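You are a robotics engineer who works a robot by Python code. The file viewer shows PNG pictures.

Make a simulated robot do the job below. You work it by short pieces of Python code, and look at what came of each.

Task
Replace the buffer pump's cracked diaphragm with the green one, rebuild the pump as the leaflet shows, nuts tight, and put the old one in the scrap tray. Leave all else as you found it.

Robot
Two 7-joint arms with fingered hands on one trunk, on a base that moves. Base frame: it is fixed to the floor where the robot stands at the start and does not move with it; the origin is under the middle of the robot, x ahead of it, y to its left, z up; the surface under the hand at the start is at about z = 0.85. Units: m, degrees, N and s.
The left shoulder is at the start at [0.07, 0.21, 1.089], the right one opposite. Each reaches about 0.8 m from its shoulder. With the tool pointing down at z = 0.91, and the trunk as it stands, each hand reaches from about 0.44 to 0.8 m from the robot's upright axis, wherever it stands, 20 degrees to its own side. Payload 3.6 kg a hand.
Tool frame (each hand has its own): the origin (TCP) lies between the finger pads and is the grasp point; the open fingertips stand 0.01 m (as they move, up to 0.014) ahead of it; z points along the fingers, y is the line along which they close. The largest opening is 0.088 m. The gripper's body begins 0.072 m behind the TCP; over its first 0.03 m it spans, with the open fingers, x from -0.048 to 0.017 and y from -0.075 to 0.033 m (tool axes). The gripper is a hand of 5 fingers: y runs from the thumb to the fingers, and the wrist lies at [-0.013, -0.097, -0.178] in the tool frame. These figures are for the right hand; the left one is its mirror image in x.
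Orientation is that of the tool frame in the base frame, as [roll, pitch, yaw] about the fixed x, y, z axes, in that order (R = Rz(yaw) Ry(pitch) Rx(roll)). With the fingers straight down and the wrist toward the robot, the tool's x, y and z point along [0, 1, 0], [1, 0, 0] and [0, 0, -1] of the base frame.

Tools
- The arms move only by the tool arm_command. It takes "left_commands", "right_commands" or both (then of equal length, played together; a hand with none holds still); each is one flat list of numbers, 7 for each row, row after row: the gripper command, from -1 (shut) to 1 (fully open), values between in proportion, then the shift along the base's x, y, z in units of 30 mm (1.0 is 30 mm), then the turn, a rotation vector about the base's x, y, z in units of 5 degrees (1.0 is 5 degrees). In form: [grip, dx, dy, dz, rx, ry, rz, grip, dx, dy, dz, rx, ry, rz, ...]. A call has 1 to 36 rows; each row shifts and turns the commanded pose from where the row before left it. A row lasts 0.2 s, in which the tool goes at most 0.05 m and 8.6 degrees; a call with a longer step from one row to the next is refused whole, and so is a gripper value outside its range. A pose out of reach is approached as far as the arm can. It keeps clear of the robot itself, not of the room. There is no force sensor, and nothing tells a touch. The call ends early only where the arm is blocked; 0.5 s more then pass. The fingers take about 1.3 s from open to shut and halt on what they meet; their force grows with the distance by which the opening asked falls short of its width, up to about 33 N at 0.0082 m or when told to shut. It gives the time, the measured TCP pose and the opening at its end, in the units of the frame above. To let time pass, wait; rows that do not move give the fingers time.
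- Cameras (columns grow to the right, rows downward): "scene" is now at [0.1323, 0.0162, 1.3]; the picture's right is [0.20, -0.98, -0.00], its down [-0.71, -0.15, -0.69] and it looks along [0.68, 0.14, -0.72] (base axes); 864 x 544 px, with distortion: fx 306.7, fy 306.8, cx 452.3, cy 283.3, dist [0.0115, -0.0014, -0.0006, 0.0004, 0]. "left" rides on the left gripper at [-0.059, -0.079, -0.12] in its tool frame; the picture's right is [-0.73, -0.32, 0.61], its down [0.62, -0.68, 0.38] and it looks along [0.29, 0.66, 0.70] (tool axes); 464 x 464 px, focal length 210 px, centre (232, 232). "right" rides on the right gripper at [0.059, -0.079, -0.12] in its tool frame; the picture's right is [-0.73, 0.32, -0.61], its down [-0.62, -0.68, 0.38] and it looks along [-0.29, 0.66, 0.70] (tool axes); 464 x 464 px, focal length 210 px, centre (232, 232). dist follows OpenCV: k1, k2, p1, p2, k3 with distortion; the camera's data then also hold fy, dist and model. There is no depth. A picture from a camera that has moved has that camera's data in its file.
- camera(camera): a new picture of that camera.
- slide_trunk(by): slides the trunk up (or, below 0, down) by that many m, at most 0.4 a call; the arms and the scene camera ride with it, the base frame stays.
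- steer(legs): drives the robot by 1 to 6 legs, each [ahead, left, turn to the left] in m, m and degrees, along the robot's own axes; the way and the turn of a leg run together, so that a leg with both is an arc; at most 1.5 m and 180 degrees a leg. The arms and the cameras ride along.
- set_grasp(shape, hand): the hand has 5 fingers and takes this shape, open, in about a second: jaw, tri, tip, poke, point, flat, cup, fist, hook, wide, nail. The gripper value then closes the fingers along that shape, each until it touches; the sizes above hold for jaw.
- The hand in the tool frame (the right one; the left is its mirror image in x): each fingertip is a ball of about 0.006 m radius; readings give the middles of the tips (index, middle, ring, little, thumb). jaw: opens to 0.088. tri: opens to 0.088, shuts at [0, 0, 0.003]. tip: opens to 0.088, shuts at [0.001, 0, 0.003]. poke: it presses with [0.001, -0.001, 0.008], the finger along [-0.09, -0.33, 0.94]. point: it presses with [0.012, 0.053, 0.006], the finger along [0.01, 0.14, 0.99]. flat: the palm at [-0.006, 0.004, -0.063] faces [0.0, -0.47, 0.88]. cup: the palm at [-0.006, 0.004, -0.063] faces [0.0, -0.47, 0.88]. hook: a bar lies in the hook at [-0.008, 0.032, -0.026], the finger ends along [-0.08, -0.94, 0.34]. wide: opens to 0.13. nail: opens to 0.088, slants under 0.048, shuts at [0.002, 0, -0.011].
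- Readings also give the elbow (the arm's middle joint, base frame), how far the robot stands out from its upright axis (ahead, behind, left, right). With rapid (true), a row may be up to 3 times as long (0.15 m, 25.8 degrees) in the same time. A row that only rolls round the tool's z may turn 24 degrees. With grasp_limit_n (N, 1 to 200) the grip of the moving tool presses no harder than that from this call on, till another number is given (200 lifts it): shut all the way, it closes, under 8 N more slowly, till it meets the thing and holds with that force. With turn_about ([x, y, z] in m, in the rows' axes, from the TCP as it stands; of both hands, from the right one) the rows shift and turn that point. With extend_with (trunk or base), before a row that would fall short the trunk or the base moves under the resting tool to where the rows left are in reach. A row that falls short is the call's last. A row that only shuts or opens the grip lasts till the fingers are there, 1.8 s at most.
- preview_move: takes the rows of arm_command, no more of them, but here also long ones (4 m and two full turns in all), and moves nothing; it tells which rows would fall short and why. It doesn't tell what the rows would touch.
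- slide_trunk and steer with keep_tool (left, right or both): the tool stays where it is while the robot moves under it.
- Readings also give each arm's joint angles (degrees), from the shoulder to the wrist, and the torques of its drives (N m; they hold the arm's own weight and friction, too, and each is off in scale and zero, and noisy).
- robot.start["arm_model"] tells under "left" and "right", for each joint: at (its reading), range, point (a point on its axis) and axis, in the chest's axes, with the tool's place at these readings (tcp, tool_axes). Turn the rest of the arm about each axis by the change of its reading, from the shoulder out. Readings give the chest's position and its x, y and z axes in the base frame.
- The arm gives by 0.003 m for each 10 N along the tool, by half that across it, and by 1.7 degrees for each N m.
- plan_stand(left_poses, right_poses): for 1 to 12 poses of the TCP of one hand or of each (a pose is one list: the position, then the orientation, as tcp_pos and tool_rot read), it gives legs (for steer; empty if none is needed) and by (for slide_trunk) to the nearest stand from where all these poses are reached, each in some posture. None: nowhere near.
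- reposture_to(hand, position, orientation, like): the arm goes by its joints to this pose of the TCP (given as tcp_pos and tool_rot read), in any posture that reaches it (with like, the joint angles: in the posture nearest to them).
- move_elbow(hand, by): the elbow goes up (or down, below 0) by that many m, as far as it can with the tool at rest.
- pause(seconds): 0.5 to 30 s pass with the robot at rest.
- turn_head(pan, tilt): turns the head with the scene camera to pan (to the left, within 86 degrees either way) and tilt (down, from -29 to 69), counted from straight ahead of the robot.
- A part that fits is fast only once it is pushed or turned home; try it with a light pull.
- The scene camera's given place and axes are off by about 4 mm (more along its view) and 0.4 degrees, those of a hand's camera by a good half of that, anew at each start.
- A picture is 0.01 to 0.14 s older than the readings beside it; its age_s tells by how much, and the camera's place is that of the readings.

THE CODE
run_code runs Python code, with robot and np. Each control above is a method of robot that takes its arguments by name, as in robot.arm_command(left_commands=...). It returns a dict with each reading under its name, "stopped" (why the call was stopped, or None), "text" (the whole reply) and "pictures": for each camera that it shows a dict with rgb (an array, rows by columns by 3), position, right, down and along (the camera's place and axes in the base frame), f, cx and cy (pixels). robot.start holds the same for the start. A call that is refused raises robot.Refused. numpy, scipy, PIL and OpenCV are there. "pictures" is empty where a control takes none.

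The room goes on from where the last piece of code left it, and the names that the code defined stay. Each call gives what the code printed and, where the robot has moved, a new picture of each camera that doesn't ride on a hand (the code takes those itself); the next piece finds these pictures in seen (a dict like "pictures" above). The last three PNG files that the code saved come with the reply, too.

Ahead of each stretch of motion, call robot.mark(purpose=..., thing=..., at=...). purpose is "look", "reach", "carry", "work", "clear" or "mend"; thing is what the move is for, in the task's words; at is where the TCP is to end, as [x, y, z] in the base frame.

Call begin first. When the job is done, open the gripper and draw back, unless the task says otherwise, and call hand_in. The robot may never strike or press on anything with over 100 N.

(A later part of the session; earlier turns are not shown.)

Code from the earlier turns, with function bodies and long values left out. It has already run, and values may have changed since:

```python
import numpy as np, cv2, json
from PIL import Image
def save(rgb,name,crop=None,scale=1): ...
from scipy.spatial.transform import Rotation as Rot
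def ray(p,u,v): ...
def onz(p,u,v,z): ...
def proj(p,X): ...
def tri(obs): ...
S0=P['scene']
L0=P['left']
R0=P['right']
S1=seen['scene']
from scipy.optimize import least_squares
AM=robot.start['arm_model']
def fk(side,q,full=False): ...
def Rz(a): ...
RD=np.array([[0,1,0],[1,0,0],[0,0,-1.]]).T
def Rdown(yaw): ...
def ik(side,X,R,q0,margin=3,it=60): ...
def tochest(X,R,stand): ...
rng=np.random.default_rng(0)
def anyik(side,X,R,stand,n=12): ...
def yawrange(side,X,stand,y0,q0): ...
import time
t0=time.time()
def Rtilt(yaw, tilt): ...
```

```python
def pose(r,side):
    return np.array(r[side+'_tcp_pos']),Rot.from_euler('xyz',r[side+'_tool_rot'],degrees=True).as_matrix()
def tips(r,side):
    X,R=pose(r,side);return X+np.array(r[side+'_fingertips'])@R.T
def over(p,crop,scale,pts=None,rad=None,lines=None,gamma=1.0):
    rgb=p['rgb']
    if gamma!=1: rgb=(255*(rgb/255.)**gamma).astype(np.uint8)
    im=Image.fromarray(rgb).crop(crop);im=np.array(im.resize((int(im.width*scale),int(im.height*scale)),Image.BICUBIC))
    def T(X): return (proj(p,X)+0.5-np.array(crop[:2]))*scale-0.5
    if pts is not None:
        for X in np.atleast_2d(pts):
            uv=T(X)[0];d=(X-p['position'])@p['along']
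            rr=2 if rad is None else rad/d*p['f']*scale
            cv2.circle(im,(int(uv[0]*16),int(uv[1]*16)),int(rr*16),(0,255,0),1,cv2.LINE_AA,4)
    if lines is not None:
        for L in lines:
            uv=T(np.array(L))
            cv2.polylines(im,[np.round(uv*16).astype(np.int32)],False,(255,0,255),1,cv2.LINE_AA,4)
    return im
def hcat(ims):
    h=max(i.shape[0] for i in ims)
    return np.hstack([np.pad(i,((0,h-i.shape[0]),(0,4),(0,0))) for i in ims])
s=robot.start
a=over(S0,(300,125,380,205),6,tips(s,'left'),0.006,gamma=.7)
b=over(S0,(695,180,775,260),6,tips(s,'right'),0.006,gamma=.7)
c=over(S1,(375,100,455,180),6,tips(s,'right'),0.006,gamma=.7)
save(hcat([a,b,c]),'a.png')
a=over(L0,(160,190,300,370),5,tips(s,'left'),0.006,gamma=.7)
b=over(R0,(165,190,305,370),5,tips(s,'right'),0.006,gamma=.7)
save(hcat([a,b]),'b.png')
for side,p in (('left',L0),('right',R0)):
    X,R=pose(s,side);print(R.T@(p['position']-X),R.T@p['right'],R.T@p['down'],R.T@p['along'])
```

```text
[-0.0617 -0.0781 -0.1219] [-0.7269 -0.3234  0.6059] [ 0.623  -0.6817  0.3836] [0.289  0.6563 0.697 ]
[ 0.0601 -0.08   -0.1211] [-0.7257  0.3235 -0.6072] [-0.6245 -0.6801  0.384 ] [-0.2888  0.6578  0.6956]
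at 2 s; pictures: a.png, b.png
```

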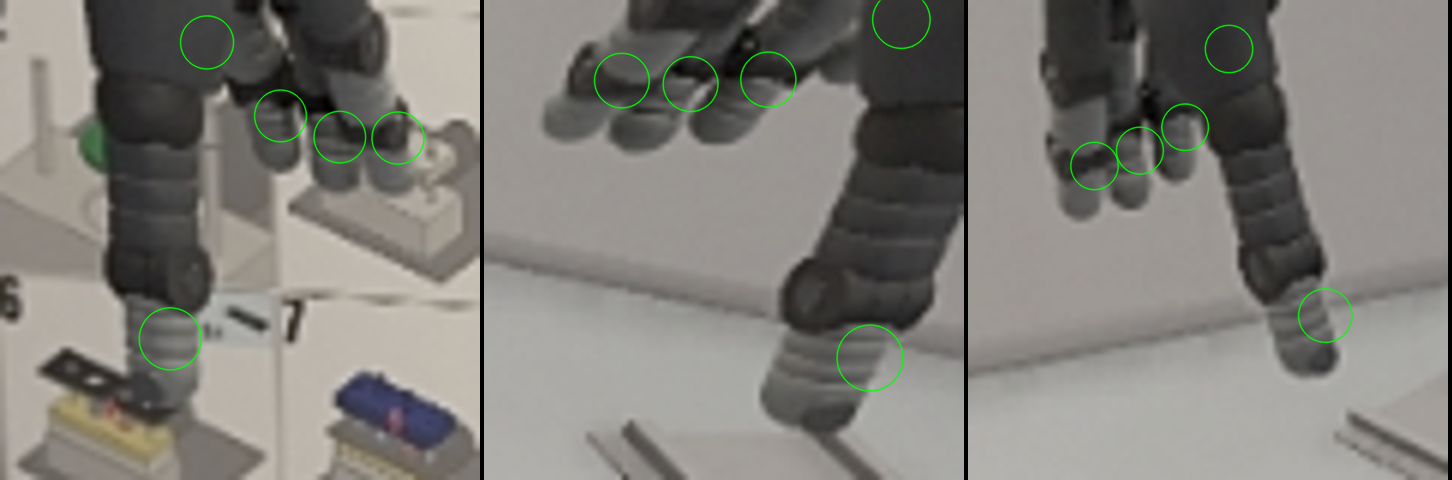

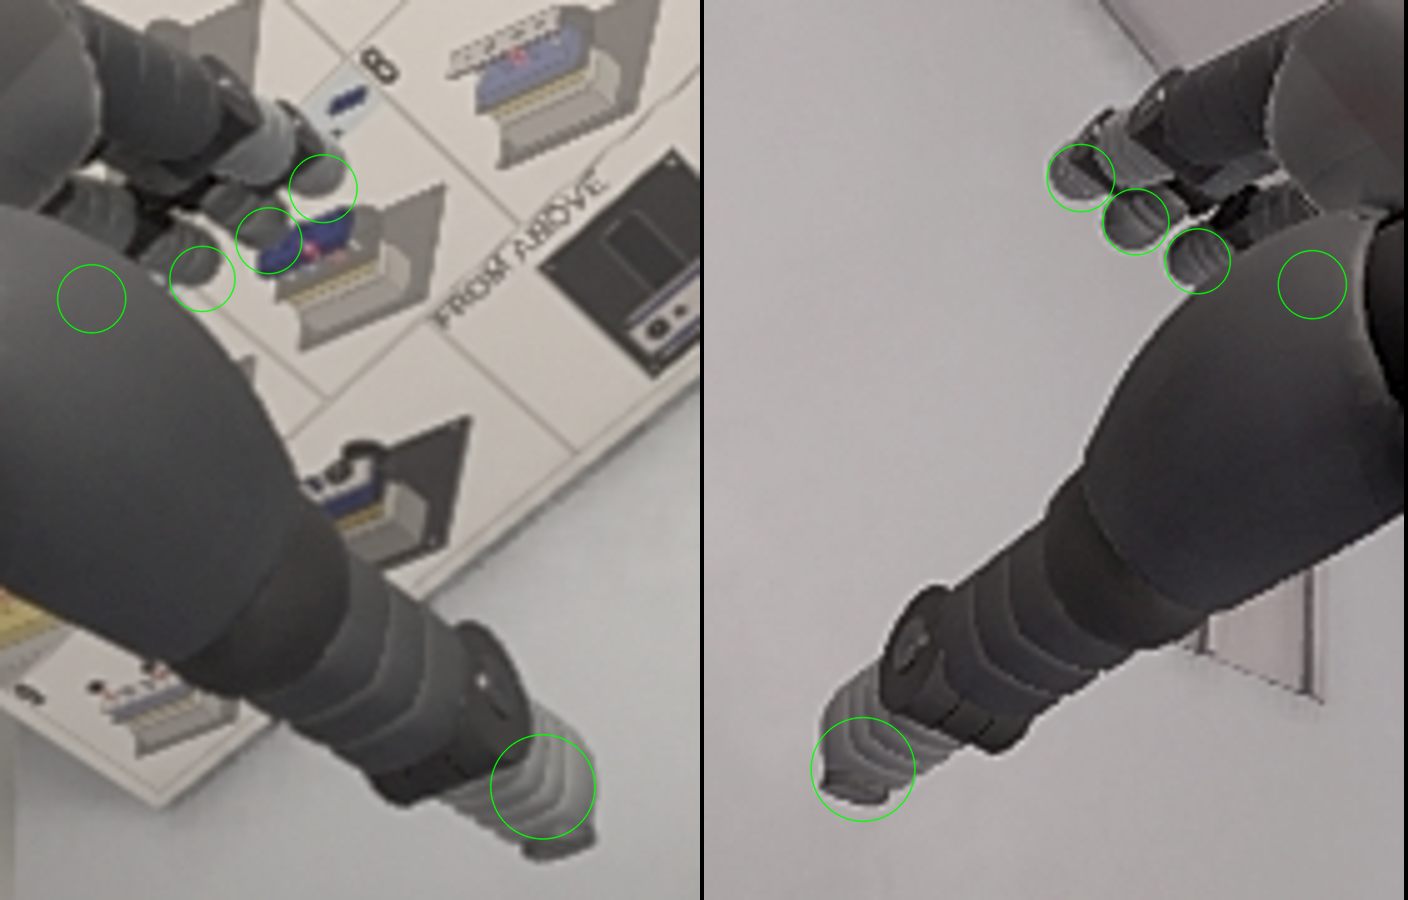

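```python
# --- bundle adjustment of camera mounts
CAL={'scene':np.zeros(6),'left':np.zeros(6),'right':np.zeros(6)}
def corr(p,cam,c=None):
    c=CAL[cam] if c is None else c
    R=np.array([p['right'],p['down'],p['along']]).T
    U,_,Vt=np.linalg.svd(R);R=U@Vt
    R2=R@Rot.from_rotvec(c[3:]).as_matrix()
    q=dict(p);q['position']=np.array(p['position'])+R@c[:3];q['right'],q['down'],q['along']=R2.T
    return q
OBS=[] # (pic,cam,name or xyz,u,v,sigma)
def px(crop,scale,x,y): return (crop[0]+(x+.5)/scale-.5,crop[1]+(y+.5)/scale-.5)
def add(p,cam,crop,scale,d,sig=0.5):
    for k,(x,y) in d.items(): OBS.append((p,cam,k,*px(crop,scale,x,y),sig))
add(S0,'scene',(420,240),7,dict(BL=(383,122),FL=(124,549),BR=(947,282),FR=(797,792),sL=(327,164),sR=(778,297)))
add(S1,'scene',(190,240),6,dict(BL=(287,263),FL=(263,789),BR=(869,110),FR=(975,555),sL=(167,348),sR=(668,214)))
add(L0,'left',(0,0),2,dict(BL=(703,378),FL=(839,563),sL=(872,415)))
add(R0,'right',(0,0),2,dict(BL=(23,235),BR=(195,414)))
tl=tips(s,'left');tr_=tips(s,'right')
def addk(p,cam,crop,scale,X,xy,sig): OBS.append((p,cam,tuple(X),*px(crop,scale,*xy),sig))
for i,xy in zip((0,1,2),((388,168),(337,168),(275,148))): addk(S0,'scene',(300,125),6,tl[i],xy,1.2)
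for i,xy in zip((0,1,2),((575-484,112),(643-484,122),(722-484,114))): addk(S0,'scene',(695,180),6,tr_[i],xy,1.2)
for i,xy in zip((0,1,2),((1080-968,198),(1129-968,189),(1176-968,162))): addk(S1,'scene',(375,100),6,tr_[i],xy,1.2)
for i,xy in zip((0,1,2),((316,166),(260,219),(193,257))): addk(L0,'left',(160,190),5,tl[i],xy,1.5)
for i,xy in zip((0,1,2),((1080-704,171),(1135-704,219),(1198-704,259))): addk(R0,'right',(165,190),5,tr_[i],xy,1.5)
PTS={}
def bundle(verbose=True):
    names=sorted({o[2] for o in OBS if isinstance(o[2],str)})
    for n in names:
        if n not in PTS:
            ob=[(o[0],o[3],o[4]) for o in OBS if o[2]==n]
            PTS[n]=tri(ob)[0] if len(ob)>1 else onz(*ob[0],0.9)
    cams=list(CAL)
    x0=np.r_[np.concatenate([CAL[c] for c in cams]),np.concatenate([PTS[n] for n in names])]
    def f(x):
        r=[];cache={}
        for p,cam,k,u,v,sg in OBS:
            i=cams.index(cam)
            if id(p) not in cache: cache[id(p)]=corr(p,cam,x[6*i:6*i+6])
            X=x[18+3*names.index(k):][:3] if isinstance(k,str) else np.array(k)
            r+=list((proj(cache[id(p)],X)[0]-[u,v])/sg)
        for i,c in enumerate(cams):
            sp,sr=(0.005,0.007) if c=='scene' else (0.0025,0.0045)
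            r+=list(x[6*i:6*i+3]/sp)+list(x[6*i+3:6*i+6]/sr)
        return np.array(r)
    sol=least_squares(f,x0,x_scale=0.001,loss='soft_l1',f_scale=2.0)
    for i,c in enumerate(cams): CAL[c]=sol.x[6*i:6*i+6]
    for i,n in enumerate(names): PTS[n]=sol.x[18+3*i:21+3*i]
    if verbose:
        for c in cams: print(c,CAL[c][:3]*1000,np.degrees(CAL[c][3:]))
        for n in names: print(n,PTS[n])
        r=f(sol.x)[:2*len(OBS)].reshape(-1,2)*np.array([o[5] for o in OBS])[:,None]
        print('rms',np.sqrt((r**2).mean()),'worst',[(OBS[i][1],OBS[i][2] if isinstance(OBS[i][2],str) else 'tip',np.round(r[i],1)) for i in np.argsort(-np.linalg.norm(r,axis=1))[:5]])
bundle()
print(np.linalg.norm(PTS['sL']-PTS['sR']),np.linalg.norm(PTS['FL']-PTS['FR']),np.linalg.norm(PTS['FL']-PTS['BL']))
for st in [(bx,by,h,zt) for bx,by,h in [(0.02,0.05,15),(0.03,0.03,15),(0.02,0.03,20),(0.0,0.05,20),(0.04,0.05,10),(0.05,0.03,10),(0.03,0.0,20),(0.07,0.03,5)] for zt in (0.1,0.17)]:
    out=[]
    for X in (PTS['sR']-[0,0,.01],PTS['sL']-[0,0,.01]):
        x,r=tochest(X,Rdown(-12),st)
        q,ok=ik('right',x,r,[110,20,-120,110,-100,70,-70],it=150)
        if not ok: out.append('no');continue
        rr=yawrange('right',X,st,-12,q)
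        out.append((rr[0][0],rr[1][0],np.round(q)))
    tr=None
    for tilt in (0,10,20,30,40,50):
        if anyik('right',[0.872,0.115,0.885],Rtilt(20,tilt),st,3): tr=tilt;break
    print(st,out,'tray tilt',tr)
```

```text
scene [ 2.7775 -1.6896 -4.2395] [ 0.4671  0.2606 -0.2349]
left [1.2933 3.5623 3.5214] [-0.0445 -0.1787 -0.0515]
right [ 0.2754  0.7477 -3.6119] [ 0.1066 -0.2418  0.0382]
BL [0.6443 0.0664 0.8587]
BR [ 0.6081 -0.1057  0.8585]
FL [0.4592 0.1053 0.8634]
FR [ 0.4222 -0.0655  0.8636]
sL [0.4895 0.0622 0.9784]
sR [ 0.4685 -0.0387  0.9774]
rms 0.3807084992000648 worst [('scene', 'tip', array([-1.3, -0.3])), ('right', 'tip', array([0.5, 1. ])), ('scene', 'tip', array([-0.2, -1.1])), ('scene', 'tip', array([0.1, 1.1])), ('scene', 'tip', array([-0.6,  0.7]))]
0.10302147250914763 0.17481320503517406 0.1891836020297516
(0.02, 0.05, 15, 0.1) ['no', (-82, 68, array([ 117.,   26., -128.,  126., -116.,   77.,  -50.]))] tray tilt None
(0.02, 0.05, 15, 0.17) [(-92, 58, array([ 112.,   42., -142.,  137., -139.,   76.,  -45.])), (-92, 68, array([ 108.,   22., -133.,  122., -126.,   75.,  -43.]))] tray tilt None
(0.03, 0.03, 15, 0.1) ['no', (-82, 68, array([ 117.,   22., -126.,  125., -114.,   78.,  -48.]))] tray tilt None
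(0.03, 0.03, 15, 0.17) [(-272, 68, array([ 111.,   36., -140.,  137., -137.,   78.,  -41.])), (-92, 68, array([ 107.,   18., -131.,  121., -124.,   76.,  -41.]))] tray tilt None
(0.02, 0.03, 20, 0.1) ['no', (-72, 68, array([ 119.,   28., -130.,  127., -115.,   78.,  -47.]))] tray tilt None
(0.02, 0.03, 20, 0.17) ['no', (-82, 78, array([ 108.,   25., -134.,  123., -125.,   77.,  -40.]))] tray tilt None
(0.0, 0.05, 20, 0.1) ['no', (-72, 68, array([ 119.,   33., -131.,  127., -117.,   77.,  -52.]))] tray tilt None
(0.0, 0.05, 20, 0.17) [(-12, 58, array([ 113.,   51., -144.,  137., -141.,   77.,  -49.])), (-82, 68, array([ 109.,   29., -136.,  123., -127.,   75.,  -44.]))] tray tilt None
(0.04, 0.05, 10, 0.1) [(-92, -12, array([ 121.,   39., -134.,  141., -125.,   78.,  -52.])), (-92, 68, array([ 116.,   20., -125.,  125., -115.,   78.,  -49.]))] tray tilt None
(0.04, 0.05, 10, 0.17) [(-282, 68, array([ 110.,   34., -139.,  137., -138.,   77.,  -43.])), (-92, 68, array([ 107.,   16., -130.,  121., -125.,   76.,  -43.]))] tray tilt None
(0.05, 0.03, 10, 0.1) [(-112, -12, array([ 121.,   33., -133.,  141., -123.,   78.,  -47.])), (-92, 68, array([ 116.,   15., -124.,  124., -113.,   78.,  -47.]))] tray tilt None
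(0.05, 0.03, 10, 0.17) [(-272, 68, array([ 110.,   29., -138.,  136., -136.,   78.,  -39.])), (-92, 78, array([ 106.,   12., -129.,  120., -123.,   77.,  -41.]))] tray tilt None
(0.03, 0.0, 20, 0.1) ['no', (-72, 78, array([ 118.,   21., -128.,  124., -111.,   78.,  -44.]))] tray tilt None
(0.03, 0.0, 20, 0.17) [(-272, 68, array([ 113.,   34., -143.,  137., -134.,   78.,  -35.])), (-82, 78, array([ 107.,   19., -131.,  120., -122.,   78.,  -39.]))] tray tilt None
(0.07, 0.03, 5, 0.1) [(-272, -12, array([ 120.,   26., -129.,  140., -122.,   78.,  -45.])), (-92, 68, array([ 116.,    9., -121.,  123., -112.,   78.,  -46.]))] tray tilt None
(0.07, 0.03, 5, 0.17) [(-272, 68, array([ 109.,   22., -136.,  136., -134.,   78.,  -38.])), (-102, 78, array([ 106.,    6., -127.,  119., -122.,   78.,  -41.]))] tray tilt None
at 2 s; pictures: none, as the robot has not moved
```

```python
LAST=robot.start
def rows_between(X0,R0_,X1,R1_,g0,g1=None,step=0.04,rot=8.0,n=None,ease=False):
    g1=g0 if g1 is None else g1
    rv=Rot.from_matrix(R1_@R0_.T).as_rotvec();d=np.array(X1)-np.array(X0)
    if n is None: n=int(max(1,np.ceil(np.linalg.norm(d)/step-1e-6),np.ceil(np.degrees(np.linalg.norm(rv))/rot-1e-6)))
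    return [[g0+(g1-g0)*(i+1)/n,*(d/n/0.03),*(np.degrees(rv)/n/5)] for i in range(n)]
def flat(rows): return [float(v) for r in rows for v in r]
def yawrows(a,g,dz=0,per=20):
    n=int(np.ceil(abs(a)/per-1e-6));return [[g,0,0,dz/n/0.03,0,0,a/n/5]]*n
X0,Rr=pose(s,'right')
for nm in ('sR','sL'):
    X=PTS[nm]-[0,0,.008]
    rows=rows_between(X0,Rr,X,Rdown(-12),1,step=0.1,rot=20)+yawrows(-70,1,per=10)+yawrows(140,1,per=10)
    r=robot.preview_move(right_commands=flat(rows))
    print(nm,len(rows),r['text'])
```

```text
sR 24 every row is in reach
right fingertips at the last pose, as now bent (base frame): [[0.489, 0.007, 0.969], [0.501, 0.0, 0.968], [0.513, -0.007, 0.971], [0.523, -0.016, 0.987], [0.441, -0.08, 0.97]]
sL 25 right hand would fall short: row 9, 10, 11, 12, 13, 14 (row 9: the arm would meet the robot's body; short by 0.0 m and 9.0 degrees; another posture of the arm reaches the last pose; with extend_with the robot looks for a place from which the rows are in reach)
right fingertips at the last pose, as now bent (base frame): [[0.509, 0.108, 0.97], [0.522, 0.101, 0.969], [0.534, 0.094, 0.972], [0.544, 0.085, 0.988], [0.461, 0.021, 0.971]]
at 2 s; pictures: scene
```

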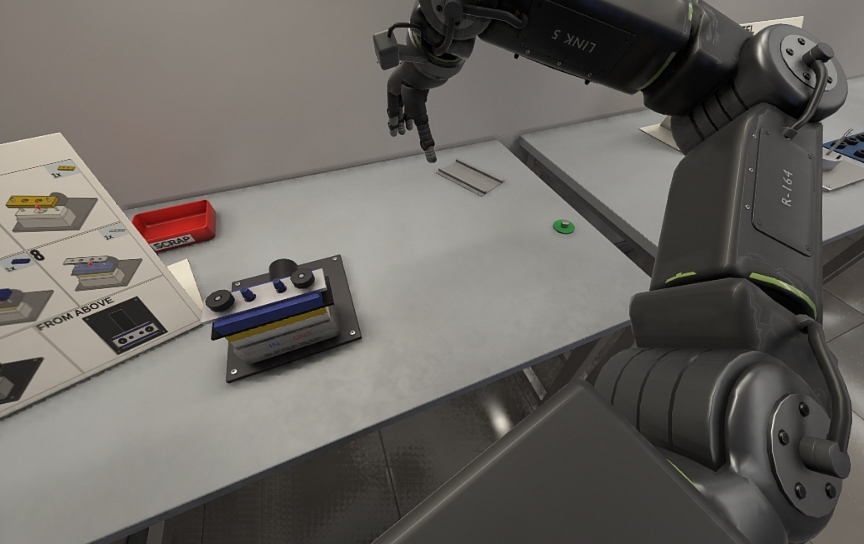

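```python
def keep(r):
    global LAST
    LAST=r
    if r.get('stopped'): print('STOPPED',r['stopped'])
    return r
def brief(r=None,side='right'):
    r=LAST if r is None else r
    print('t',r['time'],side,r[side+'_tcp_pos'],r[side+'_tool_rot'],'w',r[side+'_grip_width'],'q',r[side+'_joint angles'],'tq',r[side+'_joint torques'])
def cam(c):
    r=robot.camera(camera=c);p=r['pictures'][c];p['r']={k:v for k,v in r.items() if k not in('pictures','text')};return p
H=PTS['sR']+[0,0,0.06]
robot.mark(purpose='reach',thing='right nut',at=H.tolist())
keep(robot.steer(legs=[[0,0.06,0]]))
keep(robot.slide_trunk(by=0.12))
keep(robot.turn_head(pan=-10,tilt=55))
keep(robot.set_grasp(shape='tri',hand='right'))
print(LAST['text'])
X0,Rr=pose(LAST,'right')
rows=rows_between(X0,Rr,H,Rdown(-12),1,0.3,step=0.035)
keep(robot.arm_command(right_commands=flat(rows)))
print(LAST['text'])
R1=cam('right');S2=cam('scene');L1=cam('left')
save(R1['rgb'],'a.png',None,2.5);save(L1['rgb'],'b.png',None,2)
```

```text
time: 7.1
left_tcp_pos: [0.4795, 0.2851, 1.2422]
left_tool_rot: [-179.9, 0.0, 90.0]
left_grip_width: 0.0877
left_shape: jaw
left_fingertips: [[-0.0055, 0.0491, 0.002], [0.0092, 0.0495, 0.0032], [0.0232, 0.05, -0.0002], [0.0359, 0.0484, -0.0159], [-0.0007, -0.0505, 0.0003]]
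left_joint angles: [-14.1, 134.6, 36.4, 113.4, 107.6, -59.6, 50.5]
left_joint torques: [10.21, 5.15, 6.35, -4.73, -0.31, 0.24, -0.01]
left_elbow: [0.1479, 0.4772, 1.4221]
right_tcp_pos: [0.5088, -0.1918, 1.2108]
right_tool_rot: [-179.9, 0.0, 89.9]
right_grip_width: 0.0865
right_shape: tri
right_fingertips: [[0.0067, 0.0496, 0.0024], [-0.0071, 0.05, 0.0036], [-0.0204, -0.0066, -0.0417], [-0.0314, -0.0073, -0.0453], [-0.0003, -0.0505, 0.0008]]
right_joint angles: [124.5, 61.2, -97.7, 110.4, -94.6, 81.2, -130.3]
right_joint torques: [7.14, -3.95, 4.22, -0.89, -0.42, -0.24, 0.01]
right_elbow: [0.2134, -0.403, 1.3005]
trunk travel left (down, up): [-0.745, 0.195]
robot x, y, heading: [0.0014, 0.0602, -0.4]
stands out: [0.573, 0.267, 0.495, 0.534]
chest position: [0.0031, 0.0602, 1.2079]
chest axes: [[1.0, -0.0002, -0.0022], [0.0002, 1.0, 0.0002], [0.0022, -0.0002, 1.0]]
head pan, tilt: [-9.9, 55.1]
time: 9.1
left_tcp_pos: [0.4787, 0.2859, 1.2422]
left_tool_rot: [-179.9, 0.0, 90.0]
left_grip_width: 0.0877
left_shape: jaw
left_fingertips: [[-0.0055, 0.0491, 0.002], [0.0092, 0.0495, 0.0032], [0.0232, 0.05, -0.0002], [0.0359, 0.0484, -0.0159], [-0.0007, -0.0505, 0.0003]]
left_joint angles: [-14.1, 134.5, 36.2, 113.7, 107.3, -59.4, 50.8]
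left_joint torques: [10.86, 4.49, 6.35, -4.53, -0.29, 0.22, -0.01]
left_elbow: [0.148, 0.4772, 1.4257]
right_tcp_pos: [0.467, -0.0371, 1.0374]
right_tool_rot: [-180.0, 0.1, 78.2]
right_grip_width: 0.0585
right_shape: tri
right_fingertips: [[0.007, 0.0347, 0.0028], [-0.0071, 0.0345, 0.0034], [-0.0209, -0.0058, -0.0473], [-0.0299, -0.0071, -0.0524], [-0.0003, -0.0352, 0.004]]
right_joint angles: [122.2, 31.4, -122.8, 126.7, -114.1, 71.9, -69.0]
right_joint torques: [7.84, -1.3, 4.19, -1.31, -0.65, 0.11, 0.02]
right_elbow: [0.3127, -0.2882, 1.3428]
right joints allow a turn about the tool's z of: [90.0, -70.0]
trunk travel left (down, up): [-0.745, 0.195]
robot x, y, heading: [0.0014, 0.0602, -0.4]
stands out: [0.543, 0.267, 0.496, 0.421]
chest position: [0.0035, 0.0616, 1.2094]
chest axes: [[1.0, -0.0003, -0.0025], [0.0003, 1.0, -0.0004], [0.0025, 0.0004, 1.0]]
head pan, tilt: [-9.9, 55.1]
at 9 s; pictures: scene, a.png, b.png
```

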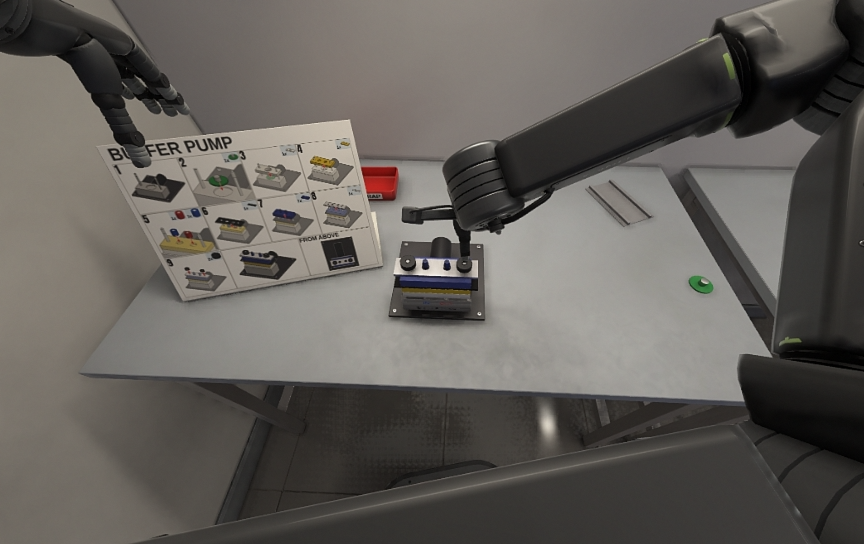

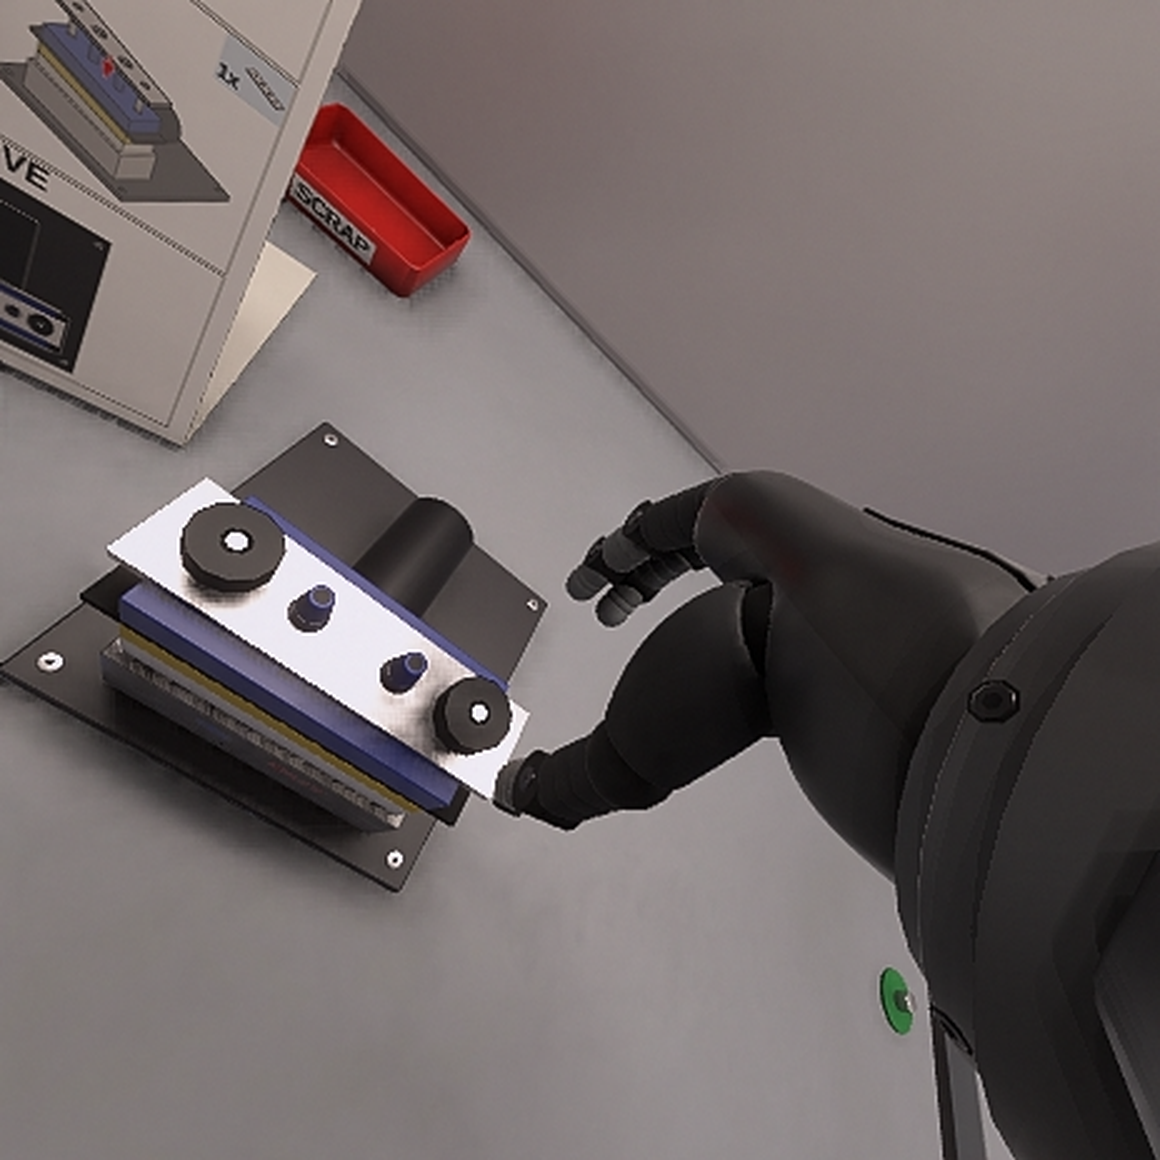

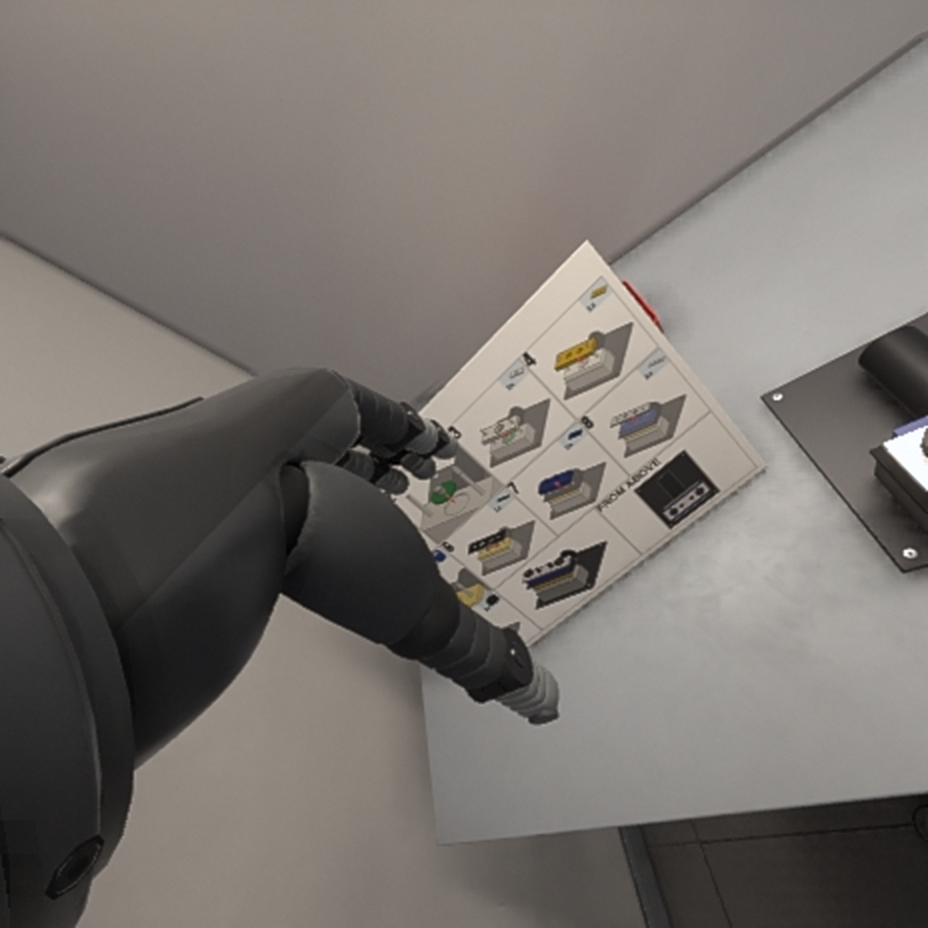

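```python
save(over(S2,(90,110,390,310),4.5),'a.png')
save(over(R1,(0,160,230,365),6,gamma=.75),'b.png')
save(over(S2,(380,225,495,330),10,gamma=.75),'c.png')
```

```text
at 9 s; pictures: a.png, b.png, c.png
```

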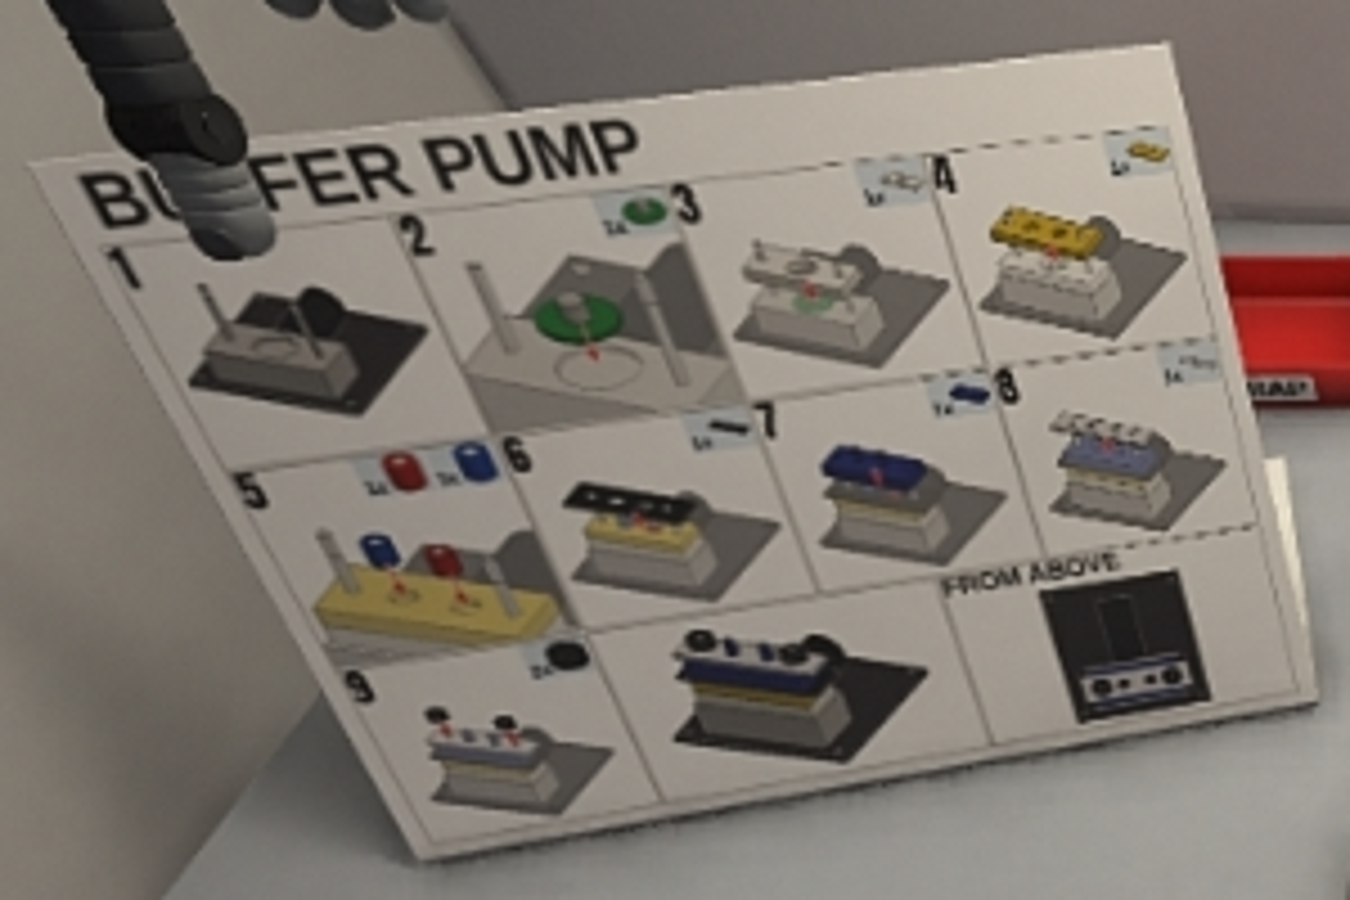

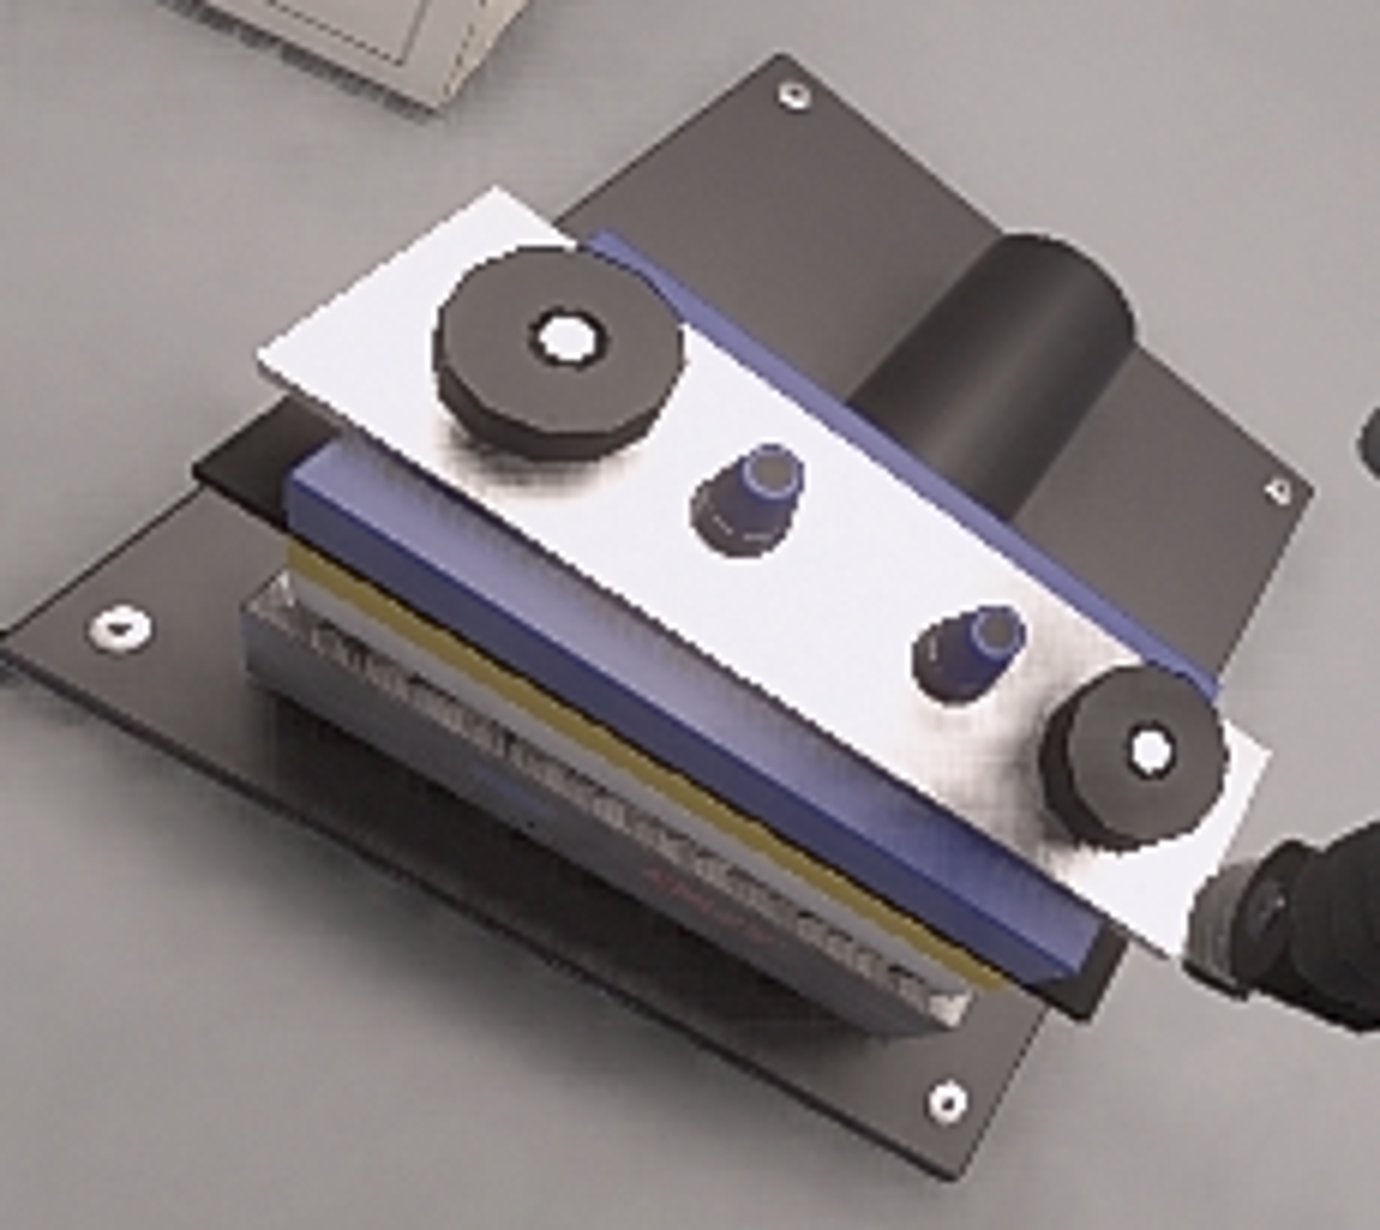

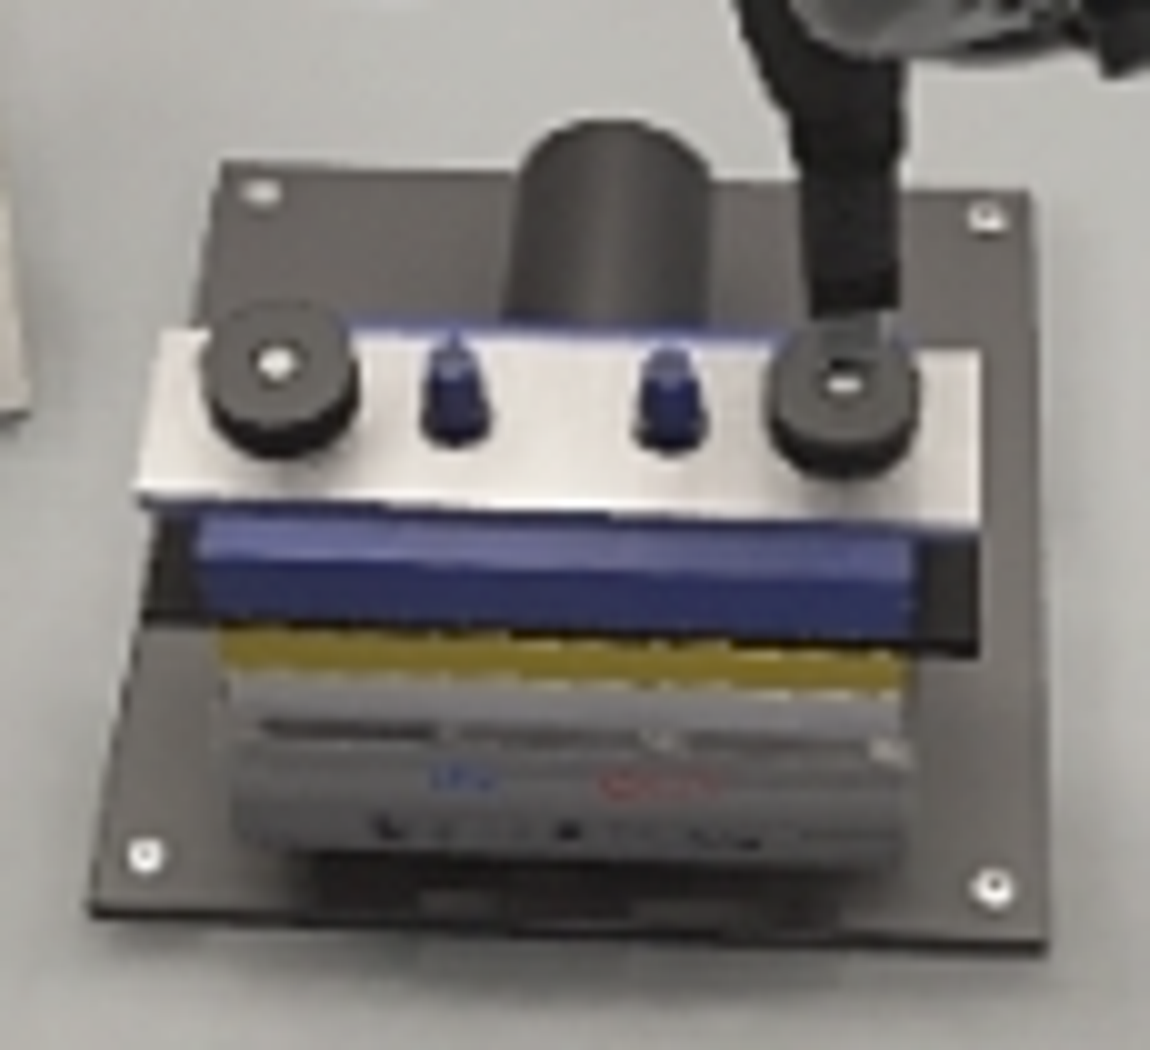

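```python
add(R1,'right',(0,160),6,dict(BL=(794,95),BR=(1279,490),FL=(121,628),FR=(947,1102),sL=(567,338),sR=(1151,750),nL=(773,471),nR=(998,630),cFL=(257,354),cBL=(496,186),cBR=(1272,750),cFR=(1172,955),bFL=(291,470),bFR=(1080,974),bBL=(600,228),gFL=(193,469),gFR=(1090,1016),hFL=(241,602),hFR=(958,1028),yFL=(291,572)))
add(S2,'scene',(380,225),10,dict(BL=(261,191),BR=(986,217),FL=(145,856),FR=(993,886),sL=(275,363),nL=(454,358),nR=(671,368),cFL=(137,489),cBL=(165,331),cBR=(979,351),cFR=(979,520),bFL=(195,553),bFR=(916,577),gFL=(141,620),gFR=(977,651),yFL=(222,668)),0.6)
add(S0,'scene',(420,240),7,dict(nL=(460,195),nR=(633,246),cFL=(187,234),cBR=(904,320),cFR=(863,446),bFL=(220,296),bFR=(797,478),gFL=(165,342),gFR=(838,559),yFL=(219,409),hFL=(199,462),hFR=(745,655)),0.7)
add(S1,'scene',(190,240),6,dict(nL=(325,298),nR=(519,243),cBR=(797,171),cFR=(820,291),bFL=(144,525),gFL=(128,595),gFR=(864,378)),0.7)
bundle()
def pf():
    global C,U,V,YAW
    C=(PTS['sL']+PTS['sR'])/2;v=(PTS['sL']-PTS['sR']);v[2]=0;V=v/np.linalg.norm(v);U=np.array([V[1],-V[0],0]);YAW=np.degrees(np.arctan2(U[1],U[0]))
pf();print(C,YAW)
def loc(X): d=np.array(X)-C;return np.array([d@U,d@V,X[2]])
def wor(u,v,z): return np.array([*(C+u*U+v*V)[:2],z])
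for n in sorted(PTS): print(n,loc(PTS[n])*1000)
```

```text
scene [ 3.2751 -1.2289 -4.2145] [ 0.4978  0.1927 -0.2525]
left [1.2606 3.796  4.8144] [ 0.0239 -0.1504  0.0341]
right [-0.0631 -0.2811 -8.3339] [-0.1238 -0.0919  0.0459]
BL [0.6426 0.0671 0.8603]
BR [ 0.6063 -0.1048  0.8598]
FL [0.4603 0.1057 0.8619]
FR [ 0.424  -0.0656  0.8608]
bBL [0.4433 0.0516 1.086 ]
bFL [0.4664 0.0825 0.9545]
bFR [ 0.4378 -0.047   0.9555]
cBL [0.516  0.0844 0.9604]
cBR [ 0.4839 -0.0689  0.9606]
cFL [0.4757 0.0918 0.9635]
cFR [ 0.4441 -0.0598  0.9603]
gFL [0.4679 0.0956 0.9349]
gFR [ 0.436  -0.0602  0.933 ]
hFL [0.462  0.0872 0.8996]
hFR [ 0.4327 -0.0487  0.8998]
nL [0.4839 0.0315 0.9793]
nR [ 0.4757 -0.0076  0.9792]
sL [0.4898 0.0627 0.9776]
sR [ 0.4685 -0.0385  0.9771]
yFL [0.464  0.0814 0.9185]
rms 0.3189267165635417 worst [('right', 'tip', array([0.1, 1.5])), ('scene', 'hFR', array([ 1.3, -0.3])), ('scene', 'tip', array([-1.2, -0.4])), ('scene', 'tip', array([-0.1, -1.2])), ('right', 'tip', array([-1. , -0.2]))]
[0.4792 0.0121 0.9774] -11.90477395266177
BL [148.5459  87.5496 860.2967]
BR [148.5251 -88.2046 859.7542]
FL [-37.786   87.7056 861.8769]
FR [-37.969  -87.4219 860.7841]
bBL [ -43.2031   31.2324 1086.0399]
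bFL [-27.0006  66.2454 954.5493]
bFR [-28.2877 -66.3531 955.5209]
cBL [ 21.1348  78.2955 960.4101]
cBR [ 21.3815 -78.2802 960.6207]
cFL [-19.7978  77.2289 963.5043]
cFR [-19.4614 -77.6371 960.2917]
gFL [-28.2464  79.3862 934.9233]
gFR [-27.3165 -79.6876 933.042 ]
hFL [-32.2707  69.9428 899.5621]
hFR [-32.8859 -69.1002 899.7629]
nL [  0.6141  19.9107 979.2931]
nR [  0.7085 -19.9806 979.174 ]
sL [ -0.      51.7157 977.6441]
sR [  0.     -51.7157 977.1425]
yFL [-29.1207  64.6821 918.5297]
at 9 s; pictures: none, as the robot has not moved
```

```python
def circ(c,r,n=48):
    a=np.linspace(0,2*np.pi,n+1);return np.array(c)+r*np.stack([np.cos(a),np.sin(a),0*a],1)
def rect(hu,hv,z,c=(0,0)): return [wor(c[0]+a*hu,c[1]+b*hv,z) for a,b in ((-1,-1),(-1,1),(1,1),(1,-1),(-1,-1))]
OBS[:]=[o for o in OBS if o[2]!='bBL'];PTS.pop('bBL')
def model():
    L=[]
    for v in (0.0517,-0.0517):
        L+=[circ(wor(0,v,0.975),0.015),circ(wor(0,v,0.961),0.015)]
    L+=[rect(0.0205,0.078,0.961)]
    for z in (0.955,0.934,0.931,0.916,0.900): L+=[[wor(-0.028,0.066,z),wor(-0.028,-0.066,z)]]
    L+=[rect(0.028,0.066,0.955)]
    return L
save(over(corr(R1,'right'),(0,160,230,365),6,lines=model(),gamma=.75),'a.png')
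save(over(corr(S0,'scene'),(420,240,580,370),8,lines=model(),gamma=.75),'b.png')
```

```text
at 9 s; pictures: a.png, b.png
```

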